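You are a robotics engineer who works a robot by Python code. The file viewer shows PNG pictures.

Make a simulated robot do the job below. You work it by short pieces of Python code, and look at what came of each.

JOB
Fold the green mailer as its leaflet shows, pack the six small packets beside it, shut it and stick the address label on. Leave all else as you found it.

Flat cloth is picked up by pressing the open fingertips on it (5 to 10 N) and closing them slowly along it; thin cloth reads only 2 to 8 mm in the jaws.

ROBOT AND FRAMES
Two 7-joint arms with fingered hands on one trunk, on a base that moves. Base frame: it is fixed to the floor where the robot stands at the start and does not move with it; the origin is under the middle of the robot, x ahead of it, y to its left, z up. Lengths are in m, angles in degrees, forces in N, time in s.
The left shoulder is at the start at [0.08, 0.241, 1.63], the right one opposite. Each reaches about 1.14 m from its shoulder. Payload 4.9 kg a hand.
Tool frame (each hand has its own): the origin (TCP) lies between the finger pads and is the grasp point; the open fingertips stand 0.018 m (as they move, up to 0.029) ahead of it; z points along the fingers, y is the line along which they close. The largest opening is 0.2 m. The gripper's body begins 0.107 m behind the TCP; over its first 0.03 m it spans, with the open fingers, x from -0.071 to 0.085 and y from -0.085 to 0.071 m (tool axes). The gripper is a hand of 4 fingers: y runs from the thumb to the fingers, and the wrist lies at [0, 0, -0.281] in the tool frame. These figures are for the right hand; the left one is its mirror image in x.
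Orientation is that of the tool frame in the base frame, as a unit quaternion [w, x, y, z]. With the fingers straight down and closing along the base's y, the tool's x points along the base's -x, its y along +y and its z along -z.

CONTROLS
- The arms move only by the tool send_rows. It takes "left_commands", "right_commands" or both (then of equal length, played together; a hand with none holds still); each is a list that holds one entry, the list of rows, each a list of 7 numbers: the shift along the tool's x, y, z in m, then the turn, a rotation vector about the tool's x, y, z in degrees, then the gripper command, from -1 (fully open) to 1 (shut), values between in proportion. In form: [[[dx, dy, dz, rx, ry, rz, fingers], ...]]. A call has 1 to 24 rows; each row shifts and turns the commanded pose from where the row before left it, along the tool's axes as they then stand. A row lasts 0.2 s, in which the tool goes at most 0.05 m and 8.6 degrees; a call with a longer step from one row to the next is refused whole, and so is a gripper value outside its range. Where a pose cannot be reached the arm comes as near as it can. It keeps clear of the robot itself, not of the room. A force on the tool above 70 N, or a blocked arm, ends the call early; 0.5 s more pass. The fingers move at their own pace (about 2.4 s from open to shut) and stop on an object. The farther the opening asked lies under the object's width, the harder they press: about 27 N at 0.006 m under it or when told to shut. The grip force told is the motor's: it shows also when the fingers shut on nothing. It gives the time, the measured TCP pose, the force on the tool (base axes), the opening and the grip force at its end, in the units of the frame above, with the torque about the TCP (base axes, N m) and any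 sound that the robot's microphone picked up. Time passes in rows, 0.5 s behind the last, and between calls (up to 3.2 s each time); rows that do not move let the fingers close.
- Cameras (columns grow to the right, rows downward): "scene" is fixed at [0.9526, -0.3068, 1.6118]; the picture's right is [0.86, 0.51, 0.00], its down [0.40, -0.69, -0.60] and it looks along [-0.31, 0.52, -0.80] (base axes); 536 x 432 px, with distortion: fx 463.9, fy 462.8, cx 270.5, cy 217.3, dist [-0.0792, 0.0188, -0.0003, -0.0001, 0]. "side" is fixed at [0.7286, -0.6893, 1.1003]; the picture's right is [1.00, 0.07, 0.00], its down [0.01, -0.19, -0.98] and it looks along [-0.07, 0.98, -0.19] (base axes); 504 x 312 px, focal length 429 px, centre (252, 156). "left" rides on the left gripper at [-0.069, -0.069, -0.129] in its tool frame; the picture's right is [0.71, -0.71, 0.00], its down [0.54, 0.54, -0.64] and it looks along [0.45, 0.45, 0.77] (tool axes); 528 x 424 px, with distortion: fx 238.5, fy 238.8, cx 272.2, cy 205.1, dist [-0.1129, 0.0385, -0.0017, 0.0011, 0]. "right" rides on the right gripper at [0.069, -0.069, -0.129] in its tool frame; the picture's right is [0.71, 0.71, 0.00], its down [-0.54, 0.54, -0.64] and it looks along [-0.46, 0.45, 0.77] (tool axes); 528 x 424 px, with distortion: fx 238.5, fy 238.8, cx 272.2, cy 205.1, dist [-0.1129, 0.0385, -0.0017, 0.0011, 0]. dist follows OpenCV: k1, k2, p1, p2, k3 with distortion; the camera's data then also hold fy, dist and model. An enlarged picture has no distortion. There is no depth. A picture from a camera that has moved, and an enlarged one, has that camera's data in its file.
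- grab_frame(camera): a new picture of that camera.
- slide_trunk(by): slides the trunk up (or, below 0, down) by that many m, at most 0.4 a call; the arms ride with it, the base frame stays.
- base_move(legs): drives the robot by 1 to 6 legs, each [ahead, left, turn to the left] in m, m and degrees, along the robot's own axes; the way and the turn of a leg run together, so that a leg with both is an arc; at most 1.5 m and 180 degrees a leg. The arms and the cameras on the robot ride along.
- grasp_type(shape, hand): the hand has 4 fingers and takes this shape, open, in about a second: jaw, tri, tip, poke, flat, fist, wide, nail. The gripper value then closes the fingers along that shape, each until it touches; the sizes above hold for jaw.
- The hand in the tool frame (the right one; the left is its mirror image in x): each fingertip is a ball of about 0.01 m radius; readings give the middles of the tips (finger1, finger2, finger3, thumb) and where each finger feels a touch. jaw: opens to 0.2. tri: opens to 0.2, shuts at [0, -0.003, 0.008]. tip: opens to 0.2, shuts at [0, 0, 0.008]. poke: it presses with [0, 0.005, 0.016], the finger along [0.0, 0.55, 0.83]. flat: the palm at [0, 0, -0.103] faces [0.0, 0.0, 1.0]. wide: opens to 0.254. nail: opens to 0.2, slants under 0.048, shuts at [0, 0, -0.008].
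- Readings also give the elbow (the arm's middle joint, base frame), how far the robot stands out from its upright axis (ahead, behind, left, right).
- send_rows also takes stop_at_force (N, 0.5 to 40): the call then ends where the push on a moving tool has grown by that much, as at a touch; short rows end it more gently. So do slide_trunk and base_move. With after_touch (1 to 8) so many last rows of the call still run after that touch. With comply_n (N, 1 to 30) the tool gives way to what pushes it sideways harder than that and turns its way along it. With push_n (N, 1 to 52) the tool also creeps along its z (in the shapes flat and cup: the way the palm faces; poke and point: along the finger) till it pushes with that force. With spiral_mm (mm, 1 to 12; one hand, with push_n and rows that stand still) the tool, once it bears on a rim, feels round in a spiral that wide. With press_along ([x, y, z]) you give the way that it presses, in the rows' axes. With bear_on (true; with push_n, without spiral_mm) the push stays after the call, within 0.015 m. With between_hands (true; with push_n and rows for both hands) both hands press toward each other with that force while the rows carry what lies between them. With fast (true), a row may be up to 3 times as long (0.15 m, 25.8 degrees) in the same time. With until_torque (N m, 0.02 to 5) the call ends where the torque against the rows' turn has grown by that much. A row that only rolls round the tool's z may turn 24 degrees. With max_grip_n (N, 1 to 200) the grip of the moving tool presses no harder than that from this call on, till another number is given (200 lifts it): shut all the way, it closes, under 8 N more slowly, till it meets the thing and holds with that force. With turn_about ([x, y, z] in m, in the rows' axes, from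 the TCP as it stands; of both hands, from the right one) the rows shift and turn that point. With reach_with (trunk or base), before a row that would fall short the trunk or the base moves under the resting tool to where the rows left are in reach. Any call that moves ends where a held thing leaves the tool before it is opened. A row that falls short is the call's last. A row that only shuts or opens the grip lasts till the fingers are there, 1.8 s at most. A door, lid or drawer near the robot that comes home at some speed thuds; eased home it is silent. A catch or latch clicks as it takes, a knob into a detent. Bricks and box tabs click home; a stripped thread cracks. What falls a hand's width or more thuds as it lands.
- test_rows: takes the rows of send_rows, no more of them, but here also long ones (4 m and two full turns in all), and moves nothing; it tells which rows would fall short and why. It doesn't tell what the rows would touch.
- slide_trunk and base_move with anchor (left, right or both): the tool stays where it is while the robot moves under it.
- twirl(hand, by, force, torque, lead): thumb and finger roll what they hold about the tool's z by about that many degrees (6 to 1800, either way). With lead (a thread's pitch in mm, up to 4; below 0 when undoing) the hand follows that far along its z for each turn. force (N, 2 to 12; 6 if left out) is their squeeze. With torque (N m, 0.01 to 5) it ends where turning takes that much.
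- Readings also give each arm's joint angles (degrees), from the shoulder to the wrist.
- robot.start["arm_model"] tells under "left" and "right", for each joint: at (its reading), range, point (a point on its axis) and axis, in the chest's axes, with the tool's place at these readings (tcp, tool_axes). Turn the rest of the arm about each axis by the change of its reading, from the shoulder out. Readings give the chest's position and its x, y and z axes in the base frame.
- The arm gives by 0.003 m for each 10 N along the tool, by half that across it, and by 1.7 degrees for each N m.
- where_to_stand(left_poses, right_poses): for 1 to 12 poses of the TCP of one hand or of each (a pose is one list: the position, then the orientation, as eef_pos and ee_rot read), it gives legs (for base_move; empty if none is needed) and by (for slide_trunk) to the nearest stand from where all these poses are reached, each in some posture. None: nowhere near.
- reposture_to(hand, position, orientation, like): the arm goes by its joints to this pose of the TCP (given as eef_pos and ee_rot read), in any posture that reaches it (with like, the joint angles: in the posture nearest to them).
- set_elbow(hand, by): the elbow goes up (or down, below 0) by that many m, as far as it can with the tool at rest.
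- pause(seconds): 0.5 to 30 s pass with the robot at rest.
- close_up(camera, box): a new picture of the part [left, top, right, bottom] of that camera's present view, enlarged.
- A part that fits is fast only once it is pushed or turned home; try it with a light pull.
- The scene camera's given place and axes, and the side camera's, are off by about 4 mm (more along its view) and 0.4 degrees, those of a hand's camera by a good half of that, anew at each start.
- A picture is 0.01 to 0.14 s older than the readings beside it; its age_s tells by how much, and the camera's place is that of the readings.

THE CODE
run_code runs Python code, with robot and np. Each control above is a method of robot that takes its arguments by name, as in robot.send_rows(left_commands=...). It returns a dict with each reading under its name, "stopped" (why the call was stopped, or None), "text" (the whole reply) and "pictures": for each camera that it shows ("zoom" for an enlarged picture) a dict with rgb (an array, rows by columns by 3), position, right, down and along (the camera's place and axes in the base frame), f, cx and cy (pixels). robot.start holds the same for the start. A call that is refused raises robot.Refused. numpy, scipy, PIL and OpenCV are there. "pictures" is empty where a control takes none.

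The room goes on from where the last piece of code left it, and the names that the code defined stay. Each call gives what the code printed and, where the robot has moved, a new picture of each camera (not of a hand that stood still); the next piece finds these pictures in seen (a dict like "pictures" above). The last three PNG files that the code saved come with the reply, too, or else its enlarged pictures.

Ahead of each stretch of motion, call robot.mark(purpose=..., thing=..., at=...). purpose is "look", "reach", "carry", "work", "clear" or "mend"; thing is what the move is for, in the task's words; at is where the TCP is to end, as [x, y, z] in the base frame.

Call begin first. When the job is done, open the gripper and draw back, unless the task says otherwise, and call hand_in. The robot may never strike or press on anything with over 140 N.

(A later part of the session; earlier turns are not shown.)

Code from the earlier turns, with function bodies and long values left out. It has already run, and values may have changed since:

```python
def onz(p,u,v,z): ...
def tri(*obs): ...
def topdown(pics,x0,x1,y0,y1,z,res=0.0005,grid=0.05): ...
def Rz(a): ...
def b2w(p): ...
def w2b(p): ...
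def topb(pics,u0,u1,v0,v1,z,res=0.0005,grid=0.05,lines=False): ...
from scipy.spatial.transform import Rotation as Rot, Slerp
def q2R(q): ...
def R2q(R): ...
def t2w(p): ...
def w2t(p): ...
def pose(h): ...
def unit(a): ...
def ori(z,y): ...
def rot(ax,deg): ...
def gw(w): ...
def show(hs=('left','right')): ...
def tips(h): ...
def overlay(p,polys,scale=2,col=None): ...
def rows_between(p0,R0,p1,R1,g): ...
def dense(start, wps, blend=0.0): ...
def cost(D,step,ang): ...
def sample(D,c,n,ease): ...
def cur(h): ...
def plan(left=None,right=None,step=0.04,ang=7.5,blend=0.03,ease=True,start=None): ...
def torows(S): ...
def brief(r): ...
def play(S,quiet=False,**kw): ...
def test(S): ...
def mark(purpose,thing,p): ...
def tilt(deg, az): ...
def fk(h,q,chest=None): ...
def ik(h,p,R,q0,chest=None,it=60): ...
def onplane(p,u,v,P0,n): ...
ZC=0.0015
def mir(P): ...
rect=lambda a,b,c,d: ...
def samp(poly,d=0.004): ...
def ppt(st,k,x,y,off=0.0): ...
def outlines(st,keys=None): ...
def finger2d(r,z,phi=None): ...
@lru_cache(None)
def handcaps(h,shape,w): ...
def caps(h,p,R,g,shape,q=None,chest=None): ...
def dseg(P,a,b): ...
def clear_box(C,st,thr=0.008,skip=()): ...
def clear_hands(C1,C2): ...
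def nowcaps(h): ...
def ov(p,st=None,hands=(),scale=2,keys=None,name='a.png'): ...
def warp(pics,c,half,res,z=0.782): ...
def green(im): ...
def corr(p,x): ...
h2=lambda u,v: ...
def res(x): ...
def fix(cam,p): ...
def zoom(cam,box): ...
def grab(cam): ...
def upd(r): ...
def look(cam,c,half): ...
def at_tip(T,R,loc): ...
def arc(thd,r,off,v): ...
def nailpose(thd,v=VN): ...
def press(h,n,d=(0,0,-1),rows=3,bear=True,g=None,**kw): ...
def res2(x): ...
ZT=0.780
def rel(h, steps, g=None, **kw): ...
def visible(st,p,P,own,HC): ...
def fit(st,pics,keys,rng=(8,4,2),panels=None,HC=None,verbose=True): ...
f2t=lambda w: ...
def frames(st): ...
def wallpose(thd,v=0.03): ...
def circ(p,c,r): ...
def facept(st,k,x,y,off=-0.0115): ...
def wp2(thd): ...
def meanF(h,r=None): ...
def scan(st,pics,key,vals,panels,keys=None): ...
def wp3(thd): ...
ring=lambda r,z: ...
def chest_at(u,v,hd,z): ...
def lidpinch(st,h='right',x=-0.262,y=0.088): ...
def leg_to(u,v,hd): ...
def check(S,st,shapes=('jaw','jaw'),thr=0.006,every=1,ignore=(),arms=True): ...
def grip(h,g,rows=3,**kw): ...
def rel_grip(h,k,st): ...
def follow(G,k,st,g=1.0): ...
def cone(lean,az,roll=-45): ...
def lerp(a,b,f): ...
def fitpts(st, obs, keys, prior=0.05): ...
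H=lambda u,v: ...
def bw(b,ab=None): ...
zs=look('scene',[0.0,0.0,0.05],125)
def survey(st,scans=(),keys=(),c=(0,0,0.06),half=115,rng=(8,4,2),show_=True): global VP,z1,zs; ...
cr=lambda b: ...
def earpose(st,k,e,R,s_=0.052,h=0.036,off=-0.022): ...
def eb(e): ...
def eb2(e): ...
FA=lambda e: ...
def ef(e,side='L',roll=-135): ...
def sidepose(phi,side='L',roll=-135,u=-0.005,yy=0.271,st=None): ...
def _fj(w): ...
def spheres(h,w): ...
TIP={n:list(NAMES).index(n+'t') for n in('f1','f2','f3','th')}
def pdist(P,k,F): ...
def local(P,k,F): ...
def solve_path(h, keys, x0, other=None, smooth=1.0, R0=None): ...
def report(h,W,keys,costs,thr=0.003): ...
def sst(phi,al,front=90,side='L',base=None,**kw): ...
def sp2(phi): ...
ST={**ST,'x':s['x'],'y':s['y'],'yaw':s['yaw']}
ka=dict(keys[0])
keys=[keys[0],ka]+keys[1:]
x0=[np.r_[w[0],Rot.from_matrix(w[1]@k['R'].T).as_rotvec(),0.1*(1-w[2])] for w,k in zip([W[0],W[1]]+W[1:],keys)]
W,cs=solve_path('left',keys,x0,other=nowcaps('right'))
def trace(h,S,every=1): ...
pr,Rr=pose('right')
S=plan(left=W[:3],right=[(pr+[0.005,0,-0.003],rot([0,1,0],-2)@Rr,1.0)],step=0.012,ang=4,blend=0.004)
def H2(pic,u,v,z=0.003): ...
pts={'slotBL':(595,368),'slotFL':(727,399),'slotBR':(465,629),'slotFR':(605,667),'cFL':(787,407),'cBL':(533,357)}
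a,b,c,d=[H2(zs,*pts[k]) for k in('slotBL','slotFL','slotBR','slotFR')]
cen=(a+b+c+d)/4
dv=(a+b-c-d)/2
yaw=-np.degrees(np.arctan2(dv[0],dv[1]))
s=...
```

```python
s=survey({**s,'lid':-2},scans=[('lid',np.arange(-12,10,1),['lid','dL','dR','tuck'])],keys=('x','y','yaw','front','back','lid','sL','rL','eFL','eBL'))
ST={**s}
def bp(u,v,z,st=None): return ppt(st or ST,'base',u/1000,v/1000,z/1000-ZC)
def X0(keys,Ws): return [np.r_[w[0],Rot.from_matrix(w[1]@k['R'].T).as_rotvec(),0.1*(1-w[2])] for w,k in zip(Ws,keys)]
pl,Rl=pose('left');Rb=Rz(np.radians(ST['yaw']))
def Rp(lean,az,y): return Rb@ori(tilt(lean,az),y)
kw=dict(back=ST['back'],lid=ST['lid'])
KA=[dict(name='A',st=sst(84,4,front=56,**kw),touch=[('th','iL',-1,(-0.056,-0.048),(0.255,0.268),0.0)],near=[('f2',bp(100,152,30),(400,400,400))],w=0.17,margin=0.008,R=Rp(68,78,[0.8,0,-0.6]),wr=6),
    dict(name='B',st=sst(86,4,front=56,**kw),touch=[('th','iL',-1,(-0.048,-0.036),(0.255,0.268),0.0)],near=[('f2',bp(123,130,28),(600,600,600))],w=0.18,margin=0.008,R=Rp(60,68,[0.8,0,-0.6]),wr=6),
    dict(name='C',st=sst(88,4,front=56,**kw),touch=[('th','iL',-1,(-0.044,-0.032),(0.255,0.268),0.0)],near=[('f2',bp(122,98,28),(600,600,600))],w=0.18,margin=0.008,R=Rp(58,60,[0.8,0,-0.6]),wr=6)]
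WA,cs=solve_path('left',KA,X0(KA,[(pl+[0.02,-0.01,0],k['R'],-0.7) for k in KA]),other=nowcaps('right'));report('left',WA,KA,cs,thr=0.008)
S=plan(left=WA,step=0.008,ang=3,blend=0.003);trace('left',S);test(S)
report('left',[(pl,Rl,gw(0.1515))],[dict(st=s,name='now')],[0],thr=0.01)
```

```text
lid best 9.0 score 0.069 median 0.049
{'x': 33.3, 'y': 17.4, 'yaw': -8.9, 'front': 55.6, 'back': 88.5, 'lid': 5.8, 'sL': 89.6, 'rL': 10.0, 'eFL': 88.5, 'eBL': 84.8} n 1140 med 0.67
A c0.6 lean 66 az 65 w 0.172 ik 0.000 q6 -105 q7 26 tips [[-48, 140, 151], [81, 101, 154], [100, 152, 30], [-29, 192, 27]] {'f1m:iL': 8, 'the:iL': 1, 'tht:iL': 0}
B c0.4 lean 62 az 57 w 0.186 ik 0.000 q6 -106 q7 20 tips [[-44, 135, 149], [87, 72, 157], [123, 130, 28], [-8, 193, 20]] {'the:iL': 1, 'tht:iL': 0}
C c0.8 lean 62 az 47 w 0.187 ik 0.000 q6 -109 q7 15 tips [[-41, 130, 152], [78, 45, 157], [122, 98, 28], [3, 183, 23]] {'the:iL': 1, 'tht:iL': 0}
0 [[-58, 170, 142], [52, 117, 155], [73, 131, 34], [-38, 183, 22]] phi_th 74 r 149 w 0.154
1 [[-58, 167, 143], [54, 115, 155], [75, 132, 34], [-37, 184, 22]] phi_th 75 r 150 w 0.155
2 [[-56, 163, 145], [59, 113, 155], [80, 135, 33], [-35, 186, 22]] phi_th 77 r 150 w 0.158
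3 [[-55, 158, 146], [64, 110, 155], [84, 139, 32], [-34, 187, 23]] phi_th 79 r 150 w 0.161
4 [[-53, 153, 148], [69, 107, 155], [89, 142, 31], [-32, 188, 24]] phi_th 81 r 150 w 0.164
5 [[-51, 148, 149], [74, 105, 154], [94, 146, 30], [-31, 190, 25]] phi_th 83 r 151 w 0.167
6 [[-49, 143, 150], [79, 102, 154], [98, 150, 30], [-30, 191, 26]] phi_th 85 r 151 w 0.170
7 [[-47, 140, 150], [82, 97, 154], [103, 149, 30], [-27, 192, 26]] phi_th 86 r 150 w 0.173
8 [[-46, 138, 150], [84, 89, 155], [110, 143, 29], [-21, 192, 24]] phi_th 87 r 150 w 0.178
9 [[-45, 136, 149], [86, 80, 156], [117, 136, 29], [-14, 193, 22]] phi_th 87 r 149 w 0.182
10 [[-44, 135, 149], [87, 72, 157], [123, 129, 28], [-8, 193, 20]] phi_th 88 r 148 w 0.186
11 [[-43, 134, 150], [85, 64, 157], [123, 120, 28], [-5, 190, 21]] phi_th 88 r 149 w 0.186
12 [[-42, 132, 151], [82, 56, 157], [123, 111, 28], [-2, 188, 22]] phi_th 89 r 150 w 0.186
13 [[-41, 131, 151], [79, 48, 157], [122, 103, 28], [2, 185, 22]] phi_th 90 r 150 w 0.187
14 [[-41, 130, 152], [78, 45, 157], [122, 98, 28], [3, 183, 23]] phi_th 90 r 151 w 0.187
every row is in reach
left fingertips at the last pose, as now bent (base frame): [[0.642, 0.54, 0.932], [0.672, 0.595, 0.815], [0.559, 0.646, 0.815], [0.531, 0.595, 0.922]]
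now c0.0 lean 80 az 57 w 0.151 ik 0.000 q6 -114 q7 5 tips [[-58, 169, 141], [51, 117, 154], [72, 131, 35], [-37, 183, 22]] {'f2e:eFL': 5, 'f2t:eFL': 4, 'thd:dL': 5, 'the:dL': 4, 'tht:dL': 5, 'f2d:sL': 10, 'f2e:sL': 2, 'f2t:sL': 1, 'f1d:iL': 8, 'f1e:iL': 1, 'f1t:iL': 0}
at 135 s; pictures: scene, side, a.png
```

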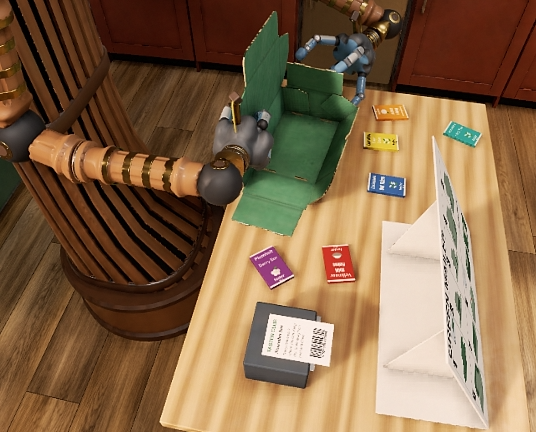

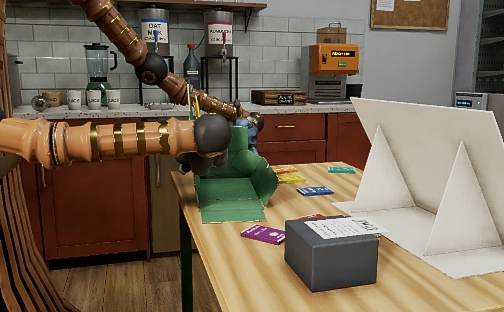

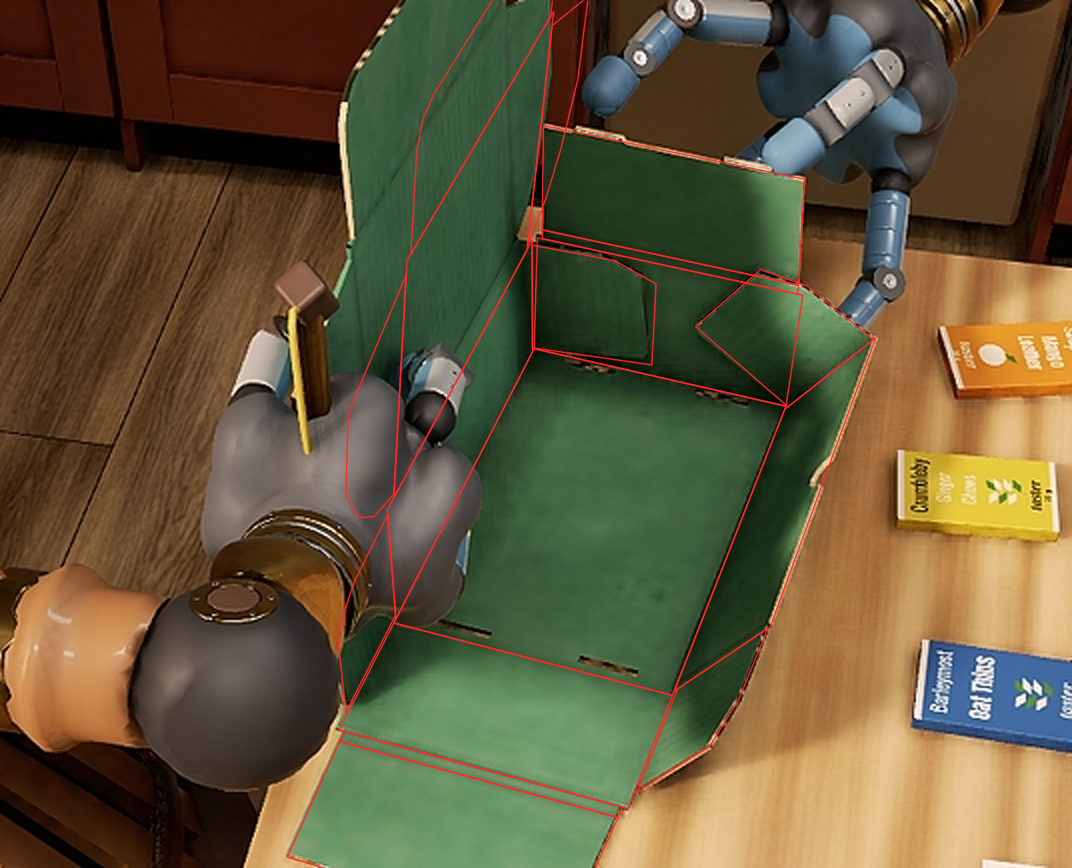

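```python
s=fit({**s,'lid':-7},VP,['x','y','yaw','front','back','lid','sL','rL','eFL','eBL'],rng=(6,3,2));ov(zs,s);ST={**s}
kw=dict(back=ST['back'],lid=ST['lid'])
KA=[dict(name='A0',st=sst(82,4,front=56,**kw),touch=[('th','iL',-1,(-0.056,-0.050),(0.255,0.268),0.0)],near=[('f1',bp(66,152,152),(200,600,200)),('f2',bp(75,185,32),(200,100,200))],w=0.16,margin=0.006,R=Rp(72,88,[0.75,0,-0.66]),wr=3),
    dict(name='A',st=sst(84,4,front=56,**kw),touch=[('th','iL',-1,(-0.050,-0.044),(0.255,0.268),0.0)],near=[('f1',bp(93,135,152),(600,600,200)),('f2',bp(105,180,26),(100,100,200))],w=0.185,margin=0.008,R=Rp(68,82,[0.8,0,-0.6]),wr=3),
    dict(name='B',st=sst(86,4,front=56,**kw),touch=[('th','iL',-1,(-0.046,-0.036),(0.255,0.268),0.0)],near=[('f2',bp(123,130,28),(600,600,600))],w=0.18,margin=0.008,R=Rp(60,68,[0.8,0,-0.6]),wr=6),
    dict(name='C',st=sst(88,4,front=56,**kw),touch=[('th','iL',-1,(-0.044,-0.032),(0.255,0.268),0.0)],near=[('f2',bp(122,98,28),(600,600,600))],w=0.18,margin=0.008,R=Rp(58,60,[0.8,0,-0.6]),wr=6)]
WA,cs=solve_path('left',KA,X0(KA,[(pl+[0.02,-0.01,0],k['R'],-0.7) for k in KA]),other=nowcaps('right'),smooth=0.5);report('left',WA,KA,cs,thr=0.008)
S=plan(left=WA,step=0.01,ang=4,blend=0.002);trace('left',S);test(S)
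```

```text
{'x': 33.2, 'y': 18.1, 'yaw': -8.9, 'front': 55.5, 'back': 86.8, 'lid': -4.6, 'sL': 90.4, 'rL': 9.0, 'eFL': 89.3, 'eBL': 84.2} n 1269 med 0.71
A0 c0.5 lean 75 az 86 w 0.154 ik 0.000 q6 -102 q7 29 tips [[-56, 145, 141], [67, 152, 151], [75, 185, 33], [-48, 178, 22]] {'f1e:iL': 7, 'f1t:iL': 6, 'the:iL': 1, 'tht:iL': 0}
A c0.8 lean 70 az 80 w 0.174 ik 0.000 q6 -101 q7 30 tips [[-44, 140, 146], [93, 135, 154], [102, 182, 25], [-35, 187, 17]] {'the:iL': 1, 'tht:iL': 0}
B c0.4 lean 63 az 59 w 0.184 ik 0.000 q6 -105 q7 19 tips [[-43, 135, 146], [87, 75, 157], [123, 130, 28], [-8, 190, 18]] {'the:iL': 1, 'tht:iL': 0}
C c0.8 lean 62 az 47 w 0.187 ik 0.000 q6 -109 q7 15 tips [[-41, 130, 152], [78, 45, 157], [122, 98, 28], [3, 183, 23]] {'the:iL': 1, 'tht:iL': 0}
0 [[-58, 169, 142], [52, 116, 155], [73, 130, 34], [-37, 183, 22]] phi_th 74 r 149 w 0.154
1 [[-59, 167, 142], [53, 118, 154], [74, 134, 34], [-38, 183, 22]] phi_th 75 r 149 w 0.154
2 [[-59, 164, 142], [56, 122, 154], [75, 140, 34], [-40, 182, 22]] phi_th 76 r 148 w 0.154
3 [[-60, 161, 142], [58, 127, 153], [76, 147, 33], [-42, 182, 22]] phi_th 77 r 147 w 0.154
4 [[-60, 158, 142], [60, 131, 153], [76, 154, 33], [-43, 181, 22]] phi_th 79 r 146 w 0.154
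5 [[-59, 155, 142], [62, 136, 153], [77, 161, 33], [-45, 180, 22]] phi_th 80 r 145 w 0.154
6 [[-59, 152, 141], [63, 141, 152], [76, 168, 33], [-46, 180, 22]] phi_th 81 r 144 w 0.154
7 [[-58, 149, 141], [65, 145, 152], [76, 175, 33], [-47, 179, 22]] phi_th 82 r 143 w 0.154
8 [[-57, 146, 141], [66, 150, 151], [75, 182, 33], [-47, 178, 22]] phi_th 83 r 142 w 0.154
9 [[-52, 144, 142], [75, 147, 152], [83, 184, 30], [-44, 180, 20]] phi_th 84 r 143 w 0.161
10 [[-47, 141, 145], [87, 139, 153], [96, 182, 27], [-38, 185, 18]] phi_th 85 r 145 w 0.169
11 [[-44, 140, 146], [93, 130, 154], [104, 178, 25], [-33, 188, 17]] phi_th 86 r 146 w 0.175
12 [[-45, 138, 146], [93, 120, 155], [108, 169, 26], [-29, 188, 17]] phi_th 86 r 146 w 0.177
13 [[-45, 137, 146], [92, 109, 155], [112, 161, 27], [-25, 189, 17]] phi_th 87 r 146 w 0.178
14 [[-45, 137, 146], [91, 100, 156], [115, 152, 27], [-21, 189, 17]] phi_th 87 r 146 w 0.180
15 [[-44, 136, 146], [90, 90, 156], [118, 144, 27], [-16, 190, 17]] phi_th 87 r 146 w 0.182
16 [[-44, 135, 146], [88, 80, 157], [121, 135, 28], [-11, 190, 17]] phi_th 88 r 146 w 0.183
17 [[-43, 134, 147], [86, 70, 157], [123, 125, 28], [-6, 189, 18]] phi_th 88 r 147 w 0.185
18 [[-42, 133, 149], [83, 60, 157], [123, 114, 28], [-3, 187, 20]] phi_th 89 r 148 w 0.186
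19 [[-41, 131, 151], [80, 50, 157], [122, 103, 28], [1, 185, 22]] phi_th 89 r 150 w 0.187
20 [[-41, 130, 152], [78, 45, 157], [122, 98, 28], [3, 183, 23]] phi_th 90 r 151 w 0.187
every row is in reach
left fingertips at the last pose, as now bent (base frame): [[0.642, 0.541, 0.933], [0.672, 0.596, 0.816], [0.558, 0.646, 0.815], [0.531, 0.596, 0.922]]
at 135 s; pictures: scene, side, a.png
```

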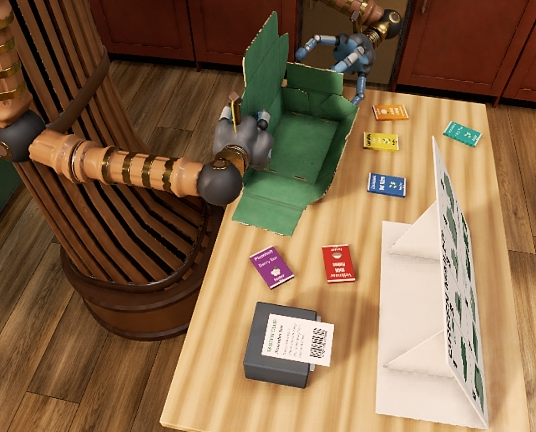

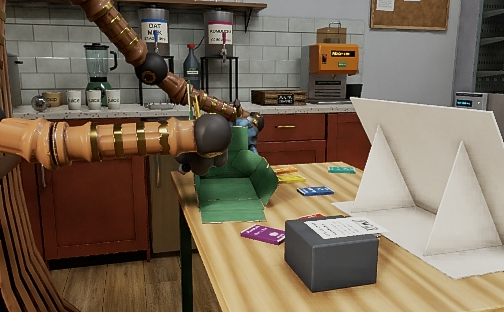

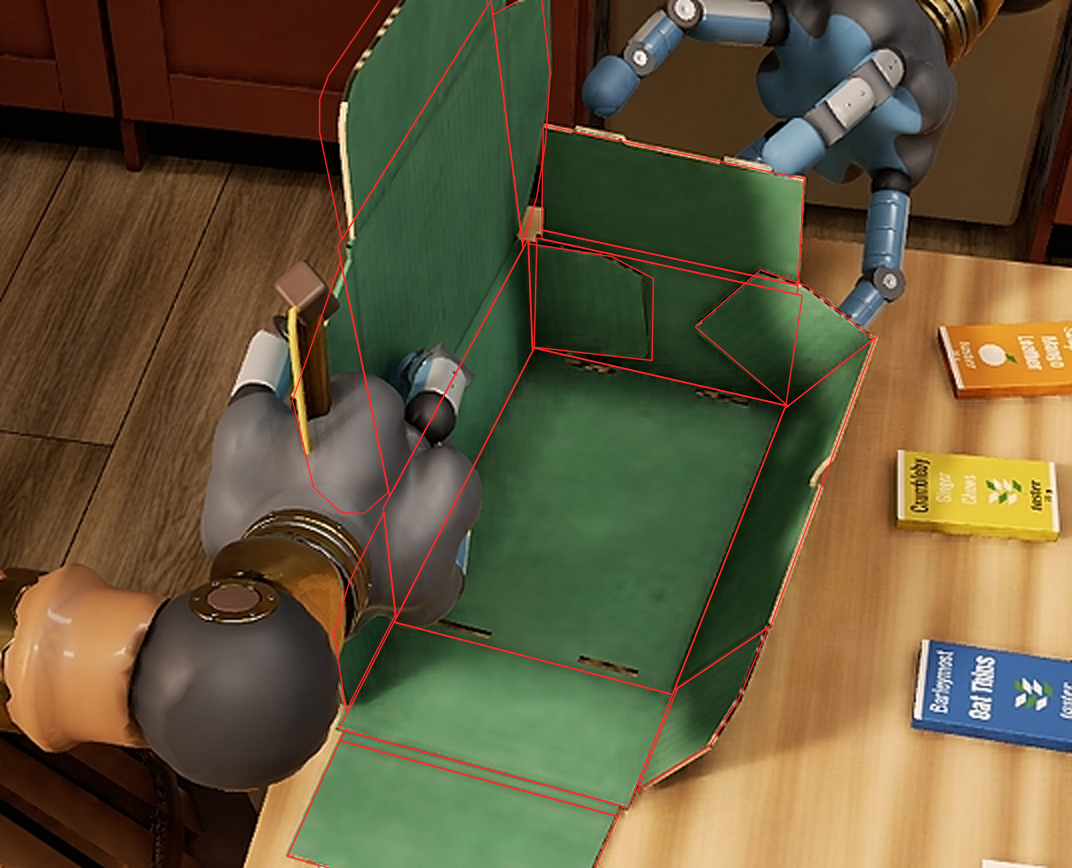

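```python
mark('mend','front wall and left side wall of the mailer',WA[-1][0])
play(S);show()
s=survey({**s,'sL':88,'rL':3},keys=('x','y','yaw','front','back','lid','sL','rL','eFL','eBL'))
print(local(tips('left'),'base',frames(s)))
```

```text
t 140.4 stopped: None | left_touch: [-, -, -, [-0.004, -0.0987, 0.0159]] | right_touch: [-, -, [-0.0116, -0.0033, 0.0042], [0.0035, -0.0157, 0.0026]] | left joints allow a turn about the tool's z of: [180.0, -150.0]
left p [0.095  0.1288 0.0941] z [-0.6  -0.64 -0.47] y [ 0.75 -0.27 -0.6 ] F [ 0.   0.9 -0.3] w 0.1868 gf 0.0 jaw
   q [31.7, 42.1, -62.1, 50.9, 91.3, -109.1, 15.8] elbow [-0.128  0.373  0.349]
right p [-0.0608 -0.0513  0.1199] z [ 0.03  0.95 -0.3 ] y [ 0.78 -0.21 -0.59] F [-0.9 -0.8  7.8] w 0.0244 gf 27.2 jaw
   q [-22.8, -15.5, 27.0, 106.2, 79.4, -92.1, 40.1] elbow [-0.484 -0.29   0.229]
{'x': 33.5, 'y': 20.9, 'yaw': -8.7, 'front': 55.1, 'back': 82.4, 'lid': 3.8, 'sL': 92.4, 'rL': -3.8, 'eFL': 91.0, 'eBL': 84.4} n 1396 med 0.68
[[ 0.0784  0.0414  0.1571]
 [ 0.1214  0.0944  0.0286]
 [ 0.0026  0.179   0.0239]
 [-0.0399  0.1256  0.1521]]
at 140 s; pictures: scene, left, side, a.png
```

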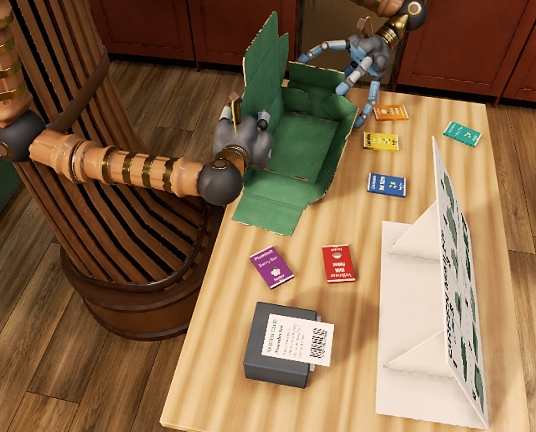

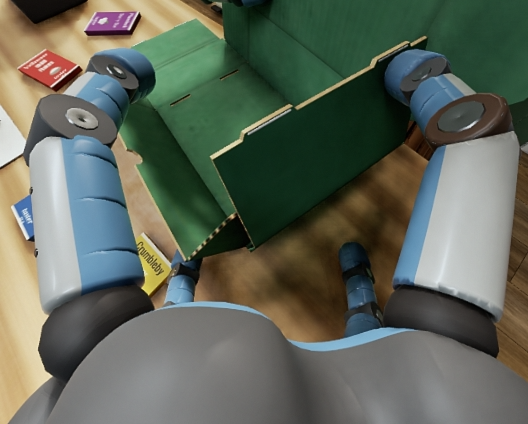

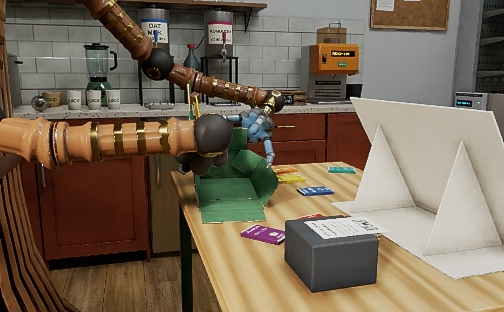

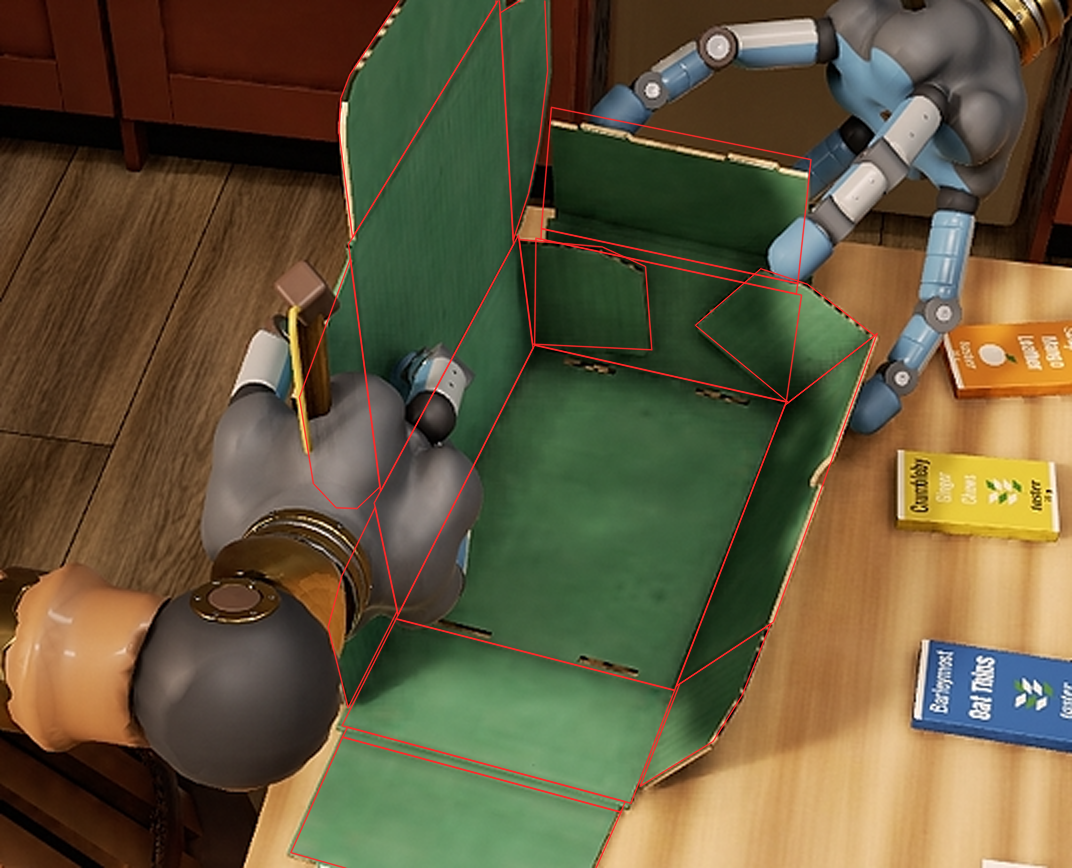

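```python
ST={**s,'y':0.0195};pl,Rl=pose('left');Rb=Rz(np.radians(ST['yaw']))
kw=dict(back=87,lid=0)
def rollkey(nm,al,front,ur,lean,az,w,yr=(0.255,0.268),hr=(0.05,0.066),f3=False,**k):
    T=[('th','iL',-1,ur,yr,0.0),('f2','front',-1,(0.077+hr[0],0.077+hr[1]),(0.07,0.10),0.0)]
    if f3:T.append(('f3','sL',-1,(-0.03,0.066),(0.14,0.19),0.0))
    return dict(name=nm,st=sst(90,al,front=front,**kw),touch=T,w=w,allow=[('f3','sL')],R=Rp(lean,az,[1,0,-0.3]),**k)
KD=[rollkey('D1',8,56,(-0.042,-0.034),60,48,0.18,hr=(0.052,0.066),wr=2),rollkey('D2',20,73,(-0.04,-0.03),55,50,0.16,hr=(0.056,0.066),wr=2),rollkey('D3',34,90,(-0.038,-0.026),50,52,0.13,hr=(0.058,0.066),wr=2)]
for k in KD:k['R']=Rl
WD,cs=solve_path('left',KD,X0(KD,[(pl+[-0.008*i,-0.003*i,0.004],k['R'],-0.8+0.2*i) for i,k in enumerate(KD)]),other=nowcaps('right'),smooth=0.5);report('left',WD,KD,cs,thr=0.006)
pr,Rr=pose('right')
S=plan(left=WD,right=[(pr+[0.006,0,0],Rr,1.0)],step=0.005,ang=2.5,blend=0.002);trace('left',S);test(S)
```

```text
D1 c0.1 lean 62 az 47 w 0.177 ik 0.000 q6 -109 q7 16 tips [[-42, 120, 152], [71, 39, 161], [116, 88, 38], [3, 170, 30]] {'f2m:front': 4, 'f2d:front': 2, 'f2e:front': -1, 'f2t:front': 0, 'f2m:eFL': 4, 'the:iL': 1, 'tht:iL': 0}
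D2 c0.1 lean 61 az 48 w 0.155 ik 0.000 q6 -108 q7 19 tips [[-37, 106, 151], [63, 34, 160], [104, 79, 52], [4, 151, 44]] {'f2e:front': 0, 'f2t:front': 0, 'the:iL': 2, 'tht:iL': 0}
D3 c0.1 lean 60 az 48 w 0.130 ik 0.000 q6 -107 q7 23 tips [[-32, 90, 147], [55, 29, 151], [88, 71, 59], [2, 131, 55]] {'f2e:front': 1, 'f2t:front': 0, 'f3t:eFL': 5, 'f3e:sL': 3, 'f3t:sL': 2, 'the:iL': 2, 'tht:iL': 0}
0 [[-41, 127, 153], [78, 42, 157], [121, 96, 28], [2, 181, 23]] phi_th 91 r 151 w 0.187
1 [[-41, 126, 153], [76, 41, 158], [120, 94, 31], [2, 178, 25]] phi_th 91 r 151 w 0.185
2 [[-42, 122, 152], [73, 40, 160], [117, 90, 35], [3, 173, 28]] phi_th 93 r 151 w 0.180
3 [[-41, 118, 152], [70, 38, 160], [114, 87, 40], [3, 167, 32]] phi_th 94 r 151 w 0.174
4 [[-40, 113, 152], [67, 36, 160], [110, 84, 45], [3, 161, 36]] phi_th 96 r 151 w 0.167
5 [[-38, 108, 152], [65, 35, 160], [107, 81, 49], [3, 155, 41]] phi_th 98 r 150 w 0.160
6 [[-37, 103, 151], [62, 33, 158], [102, 78, 53], [3, 148, 45]] phi_th 100 r 150 w 0.152
7 [[-35, 98, 149], [59, 32, 155], [97, 75, 55], [2, 141, 49]] phi_th 102 r 149 w 0.143
8 [[-33, 92, 148], [57, 30, 153], [91, 72, 58], [2, 135, 53]] phi_th 104 r 148 w 0.134
9 [[-32, 90, 147], [55, 29, 151], [88, 71, 59], [2, 131, 55]] phi_th 105 r 148 w 0.130
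every row is in reach
left fingertips at the last pose, as now bent (base frame): [[0.642, 0.5, 0.949], [0.677, 0.564, 0.823], [0.545, 0.625, 0.817], [0.51, 0.56, 0.942]]
right fingertips at the last pose, as now bent (base frame): [[0.519, 0.39, 0.902], [0.52, 0.386, 0.89], [0.505, 0.38, 0.888], [0.503, 0.385, 0.908]]
at 140 s; pictures: scene, side
```

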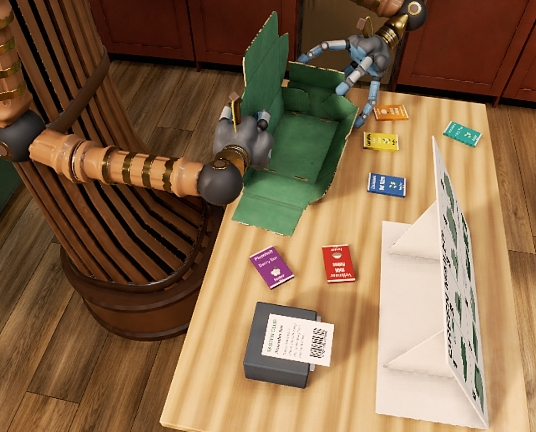

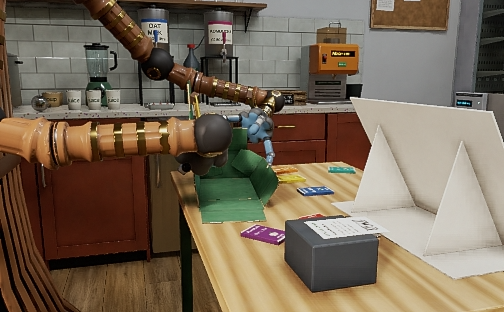

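```python
mark('work','left inner wall of the mailer',WD[-1][0])
play(S);show()
s=survey({**s,'sL':91,'rL':17,'iL':17,'front':85,'back':87,'lid':0},scans=[('front',np.arange(60,95,1),['front','eFL','eFR'])],keys=('x','y','yaw','front','back','lid','sL','rL','iL','eFL','eBL'))
print(local(tips('left'),'base',frames(s)))
```

```text
t 142.7 stopped: None | left_touch: [-, [0.0019, 0.07, 0.0117], -, [-0.0016, -0.0745, 0.0157]] | right_touch: [-, -, [-0.0121, -0.0031, 0.0042], [0.0032, -0.0158, 0.0035]] | left joints allow a turn about the tool's z of: [190.0, -150.0] | right joints allow a turn about the tool's z of: [130.0, -210.0]
left p [0.0791 0.1002 0.1062] z [-0.58 -0.64 -0.5 ] y [ 0.78 -0.25 -0.58] F [0.9 0.2 0.8] w 0.134 gf 5.1 jaw
   q [36.3, 39.3, -66.0, 62.7, 91.1, -106.2, 23.1] elbow [-0.15   0.385  0.334]
right p [-0.0547 -0.0521  0.1194] z [ 0.02  0.95 -0.3 ] y [ 0.78 -0.21 -0.59] F [-2.5 -3.5 11.4] w 0.0245 gf 27.0 jaw
   q [-22.8, -14.4, 27.4, 105.4, 79.1, -92.8, 40.2] elbow [-0.475 -0.291  0.229]
front best 83.0 score 0.132 median 0.082
{'x': 31.1, 'y': 20.5, 'yaw': -7.0, 'front': 83.1, 'back': 87.1, 'lid': 0.8, 'sL': 86.5, 'rL': 37.2, 'iL': -0.0, 'eFL': 86.9, 'eBL': 85.9} n 1440 med 0.7
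[[ 0.0583  0.0276  0.1487]
 [ 0.0952  0.0682  0.0568]
 [ 0.0088  0.1305  0.0544]
 [-0.0286  0.0908  0.1482]]
at 143 s; pictures: scene, right, left, side, a.png
```

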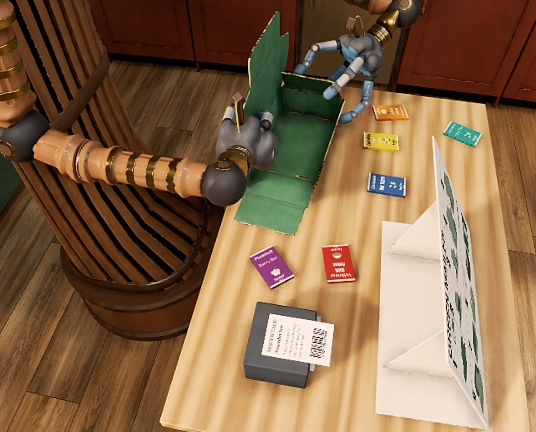

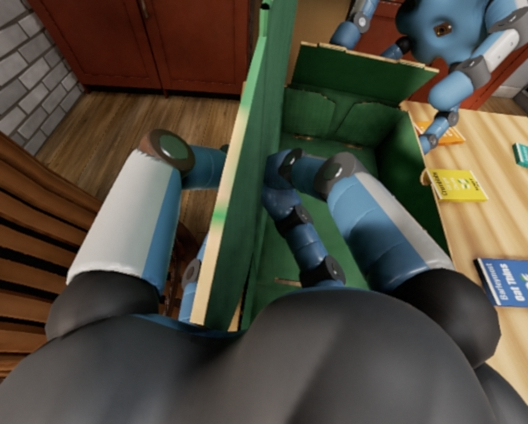

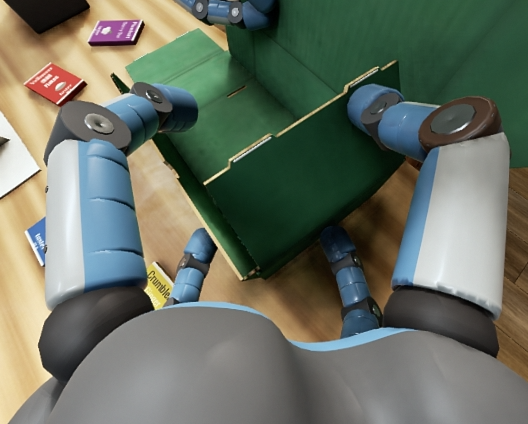

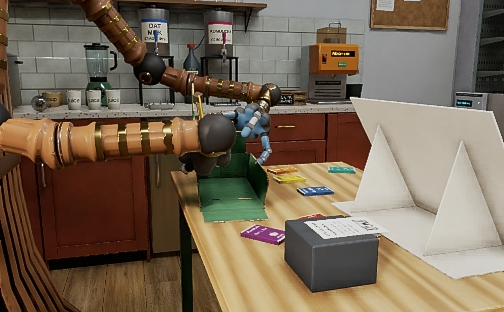

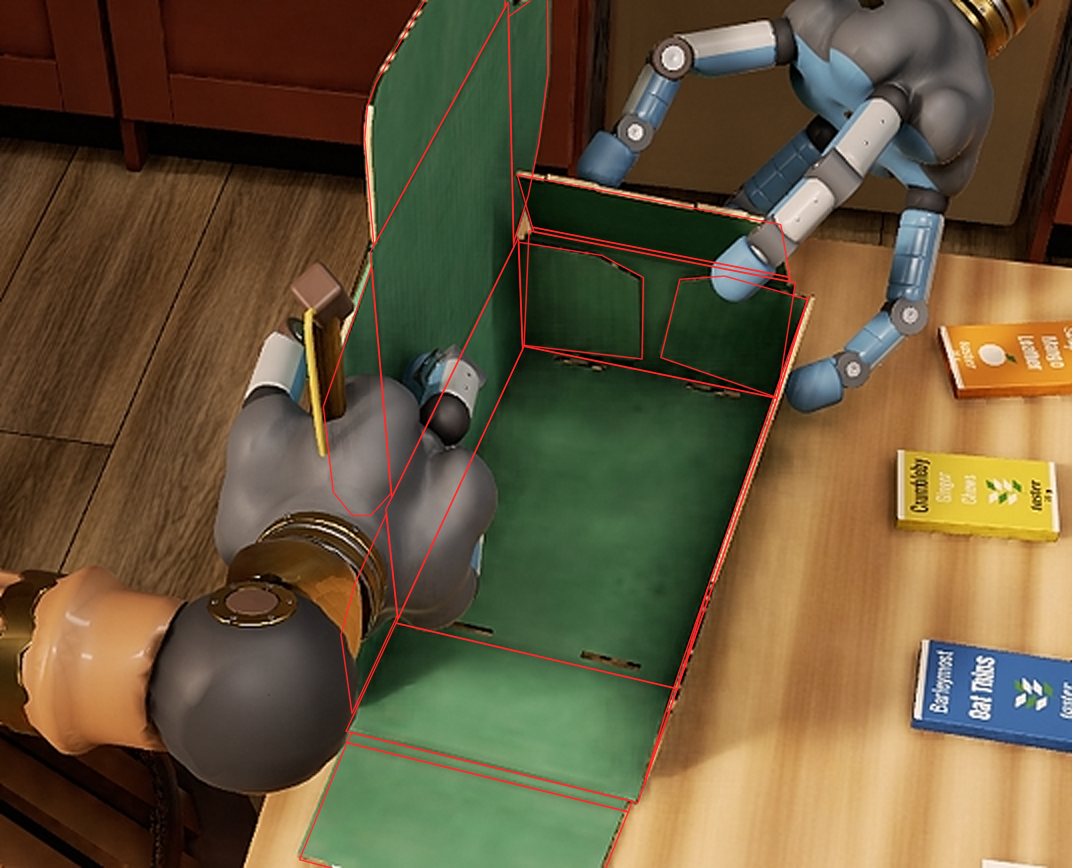

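```python
ST={**s};pl,Rl=pose('left');Rb=Rz(np.radians(ST['yaw']));print('thumb on inner wall',local(tips('left')[3],'iL',frames(s)))
kw=dict(back=88,lid=0)
def rollkey(nm,al,front,ur,R,w,yr=(0.258,0.268),hr=(0.05,0.066),vr=(0.065,0.10),**k):
    T=[('th','iL',-1,ur,yr,0.0),('f2','front',-1,(0.077+hr[0],0.077+hr[1]),vr,-0.001),('f3','sL',-1,(-0.03,0.066),(0.14,0.19),0.0)]
    return dict(name=nm,st=sst(90,al,front=front,**kw),touch=T,w=w,allow=[('f3','sL')],R=R,**k)
KE=[rollkey('E1',50,89,(-0.034,-0.026),Rp(46,50,[0.85,-0.05,-0.5]),0.12,wr=2),rollkey('E2',70,90,(-0.034,-0.026),Rp(34,50,[0.9,0,-0.4]),0.115,wr=2),
    rollkey('E3',92,90,(-0.034,-0.024),Rp(24,50,[0.95,0.05,-0.3]),0.11,wr=2),rollkey('E4',112,90,(-0.034,-0.02),Rp(14,50,[0.97,0.1,-0.2]),0.105,hr=(0.045,0.066),wr=2)]
WE,cs=solve_path('left',KE,X0(KE,[(bp(30,85-4*i,100-10*i),k['R'],gw(k['w'])) for i,k in enumerate(KE)]),other=nowcaps('right'),smooth=0.5);report('left',WE,KE,cs,thr=0.006)
S=plan(left=WE,step=0.005,ang=3.5,blend=0.002);trace('left',S);test(S)
print([clear_hands(caps('left',*w,'jaw'),nowcaps('right')) for w in WE])
```

```text
thumb on inner wall [-0.0286  0.2713 -0.0094]
E1 c1.9 lean 47 az 45 w 0.118 ik 0.000 q6 -103 q7 31 tips [[-29, 78, 133], [48, 18, 134], [89, 70, 62], [11, 130, 62]] {'f2e:front': 0, 'f2t:front': -1, 'f3e:eFL': 5, 'f3t:eFL': 3, 'f3e:sL': 2, 'f3t:sL': 0, 'the:iL': 2, 'tht:iL': 0}
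E2 c1.9 lean 37 az 49 w 0.114 ik 0.000 q6 -100 q7 39 tips [[-33, 67, 116], [45, 14, 116], [88, 77, 59], [9, 130, 58]] {'f2e:front': 0, 'f2t:front': -1, 'f3e:eFL': 5, 'f3t:eFL': 3, 'f3e:sL': 2, 'f3t:sL': 0, 'the:iL': 2, 'tht:iL': 0}
E3 c2.0 lean 28 az 54 w 0.111 ik 0.000 q6 -98 q7 46 tips [[-34, 59, 95], [47, 13, 96], [88, 84, 52], [7, 130, 51]] {'f2e:front': 0, 'f2t:front': -1, 'f3e:eFL': 5, 'f3t:eFL': 3, 'f3e:sL': 2, 'f3t:sL': 0, 'the:iL': 1, 'tht:iL': 0}
E4 c2.0 lean 22 az 62 w 0.108 ik 0.000 q6 -95 q7 47 tips [[-34, 58, 75], [44, 13, 80], [88, 85, 47], [9, 130, 42]] {'f2e:front': 0, 'f2t:front': -1, 'f3e:eFL': 4, 'f3t:eFL': 3, 'f3e:sL': 1, 'f3t:sL': 0, 'the:iL': 1, 'tht:iL': 0}
0 [[-26, 91, 146], [59, 27, 150], [94, 68, 59], [9, 131, 54]] phi_th 105 r 147 w 0.130
1 [[-27, 89, 144], [57, 26, 148], [93, 68, 59], [9, 131, 55]] phi_th 106 r 145 w 0.128
2 [[-27, 85, 141], [54, 23, 144], [92, 69, 60], [10, 131, 57]] phi_th 108 r 143 w 0.125
3 [[-28, 82, 138], [52, 21, 140], [91, 70, 61], [11, 131, 59]] phi_th 109 r 141 w 0.122
4 [[-29, 79, 135], [49, 19, 135], [89, 70, 62], [11, 130, 61]] phi_th 111 r 139 w 0.119
5 [[-30, 76, 130], [47, 17, 130], [88, 71, 61], [11, 130, 61]] phi_th 113 r 135 w 0.117
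6 [[-31, 72, 125], [47, 16, 125], [88, 73, 60], [10, 130, 60]] phi_th 115 r 132 w 0.116
7 [[-32, 69, 120], [46, 15, 120], [88, 75, 59], [10, 130, 59]] phi_th 118 r 128 w 0.115
8 [[-33, 66, 114], [45, 14, 114], [88, 78, 58], [9, 130, 58]] phi_th 120 r 124 w 0.114
9 [[-34, 64, 107], [46, 14, 108], [88, 80, 56], [8, 130, 56]] phi_th 123 r 119 w 0.113
10 [[-34, 61, 101], [46, 13, 101], [88, 82, 54], [7, 130, 53]] phi_th 126 r 115 w 0.112
11 [[-34, 59, 94], [47, 13, 95], [88, 84, 52], [7, 130, 51]] phi_th 129 r 110 w 0.111
12 [[-34, 58, 86], [46, 13, 89], [88, 84, 50], [8, 130, 47]] phi_th 132 r 104 w 0.110
13 [[-34, 58, 79], [45, 13, 83], [88, 85, 48], [9, 130, 44]] phi_th 135 r 98 w 0.108
14 [[-34, 58, 75], [44, 13, 80], [88, 85, 47], [9, 130, 42]] phi_th 136 r 95 w 0.108
every row is in reach
left fingertips at the last pose, as now bent (base frame): [[0.622, 0.491, 0.863], [0.656, 0.585, 0.825], [0.554, 0.615, 0.82], [0.519, 0.521, 0.859]]
[(115, 'f1d/f1m'), (114, 'f1d/f1d'), (111, 'thm/f1d'), (112, 'f1m/f2m')]
at 143 s; pictures: scene, side
```

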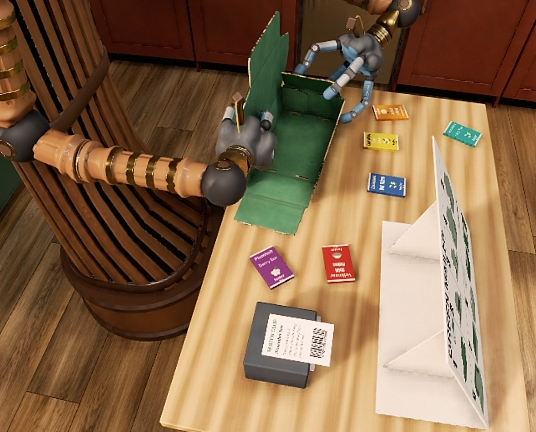

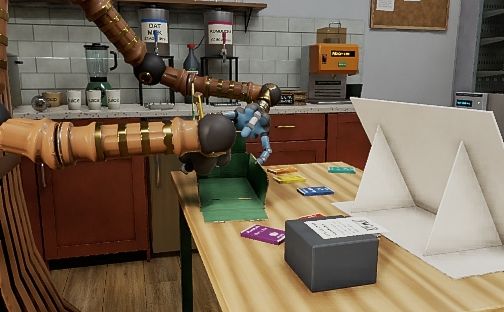

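```python
S=plan(left=WE[:2],step=0.005,ang=3.5,blend=0.002)
mark('work','left inner wall of the mailer',WE[1][0])
play(S);show()
s=survey({**s,'sL':90,'rL':35,'iL':35,'front':87},keys=('x','y','yaw','front','back','lid','sL','rL','iL','eFL','eBL'))
print(local(tips('left'),'base',frames(s)));print('thumb on inner wall',local(tips('left')[3],'iL',frames(s)))
zr=look('right',bp(0,115,60),70);ov(zr,s,name='b.png')
```

```text
t 144.8 stopped: None | left_touch: [-, [0.0001, 0.057, 0.0097], [0.0562, 0.0004, 0.0109], [0.0037, -0.0636, 0.0167]] | right_touch: [-, -, [-0.0119, -0.003, 0.0043], [0.0036, -0.0149, 0.0029]] | left joints allow a turn about the tool's z of: [210.0, -140.0]
left p [0.0699 0.0938 0.0948] z [-0.4  -0.46 -0.79] y [ 0.9  -0.04 -0.43] F [2.4 3.6 1.1] w 0.1079 gf 1.9 jaw
   q [45.3, 36.6, -75.2, 85.4, 72.6, -100.6, 39.1] elbow [-0.192  0.407  0.317]
right p [-0.0547 -0.0522  0.1196] z [ 0.03  0.95 -0.3 ] y [ 0.78 -0.21 -0.59] F [-1.8 -4.7  8. ] w 0.0245 gf 26.6 jaw
   q [-22.8, -14.4, 27.5, 105.6, 79.1, -92.9, 40.3] elbow [-0.479 -0.289  0.226]
{'x': 30.2, 'y': 24.7, 'yaw': -6.4, 'front': 88.7, 'back': 88.0, 'lid': -0.6, 'sL': 92.5, 'rL': 14.2, 'iL': 55.5, 'eFL': 92.8, 'eBL': 93.2} n 1313 med 0.67
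[[ 0.0443  0.0191  0.1149]
 [ 0.0878  0.0714  0.0614]
 [ 0.0125  0.1247  0.0609]
 [-0.0268  0.0659  0.1165]]
thumb on inner wall [-0.0268  0.2573 -0.0123]
at 145 s; pictures: scene, left, side, a.png, b.png
```

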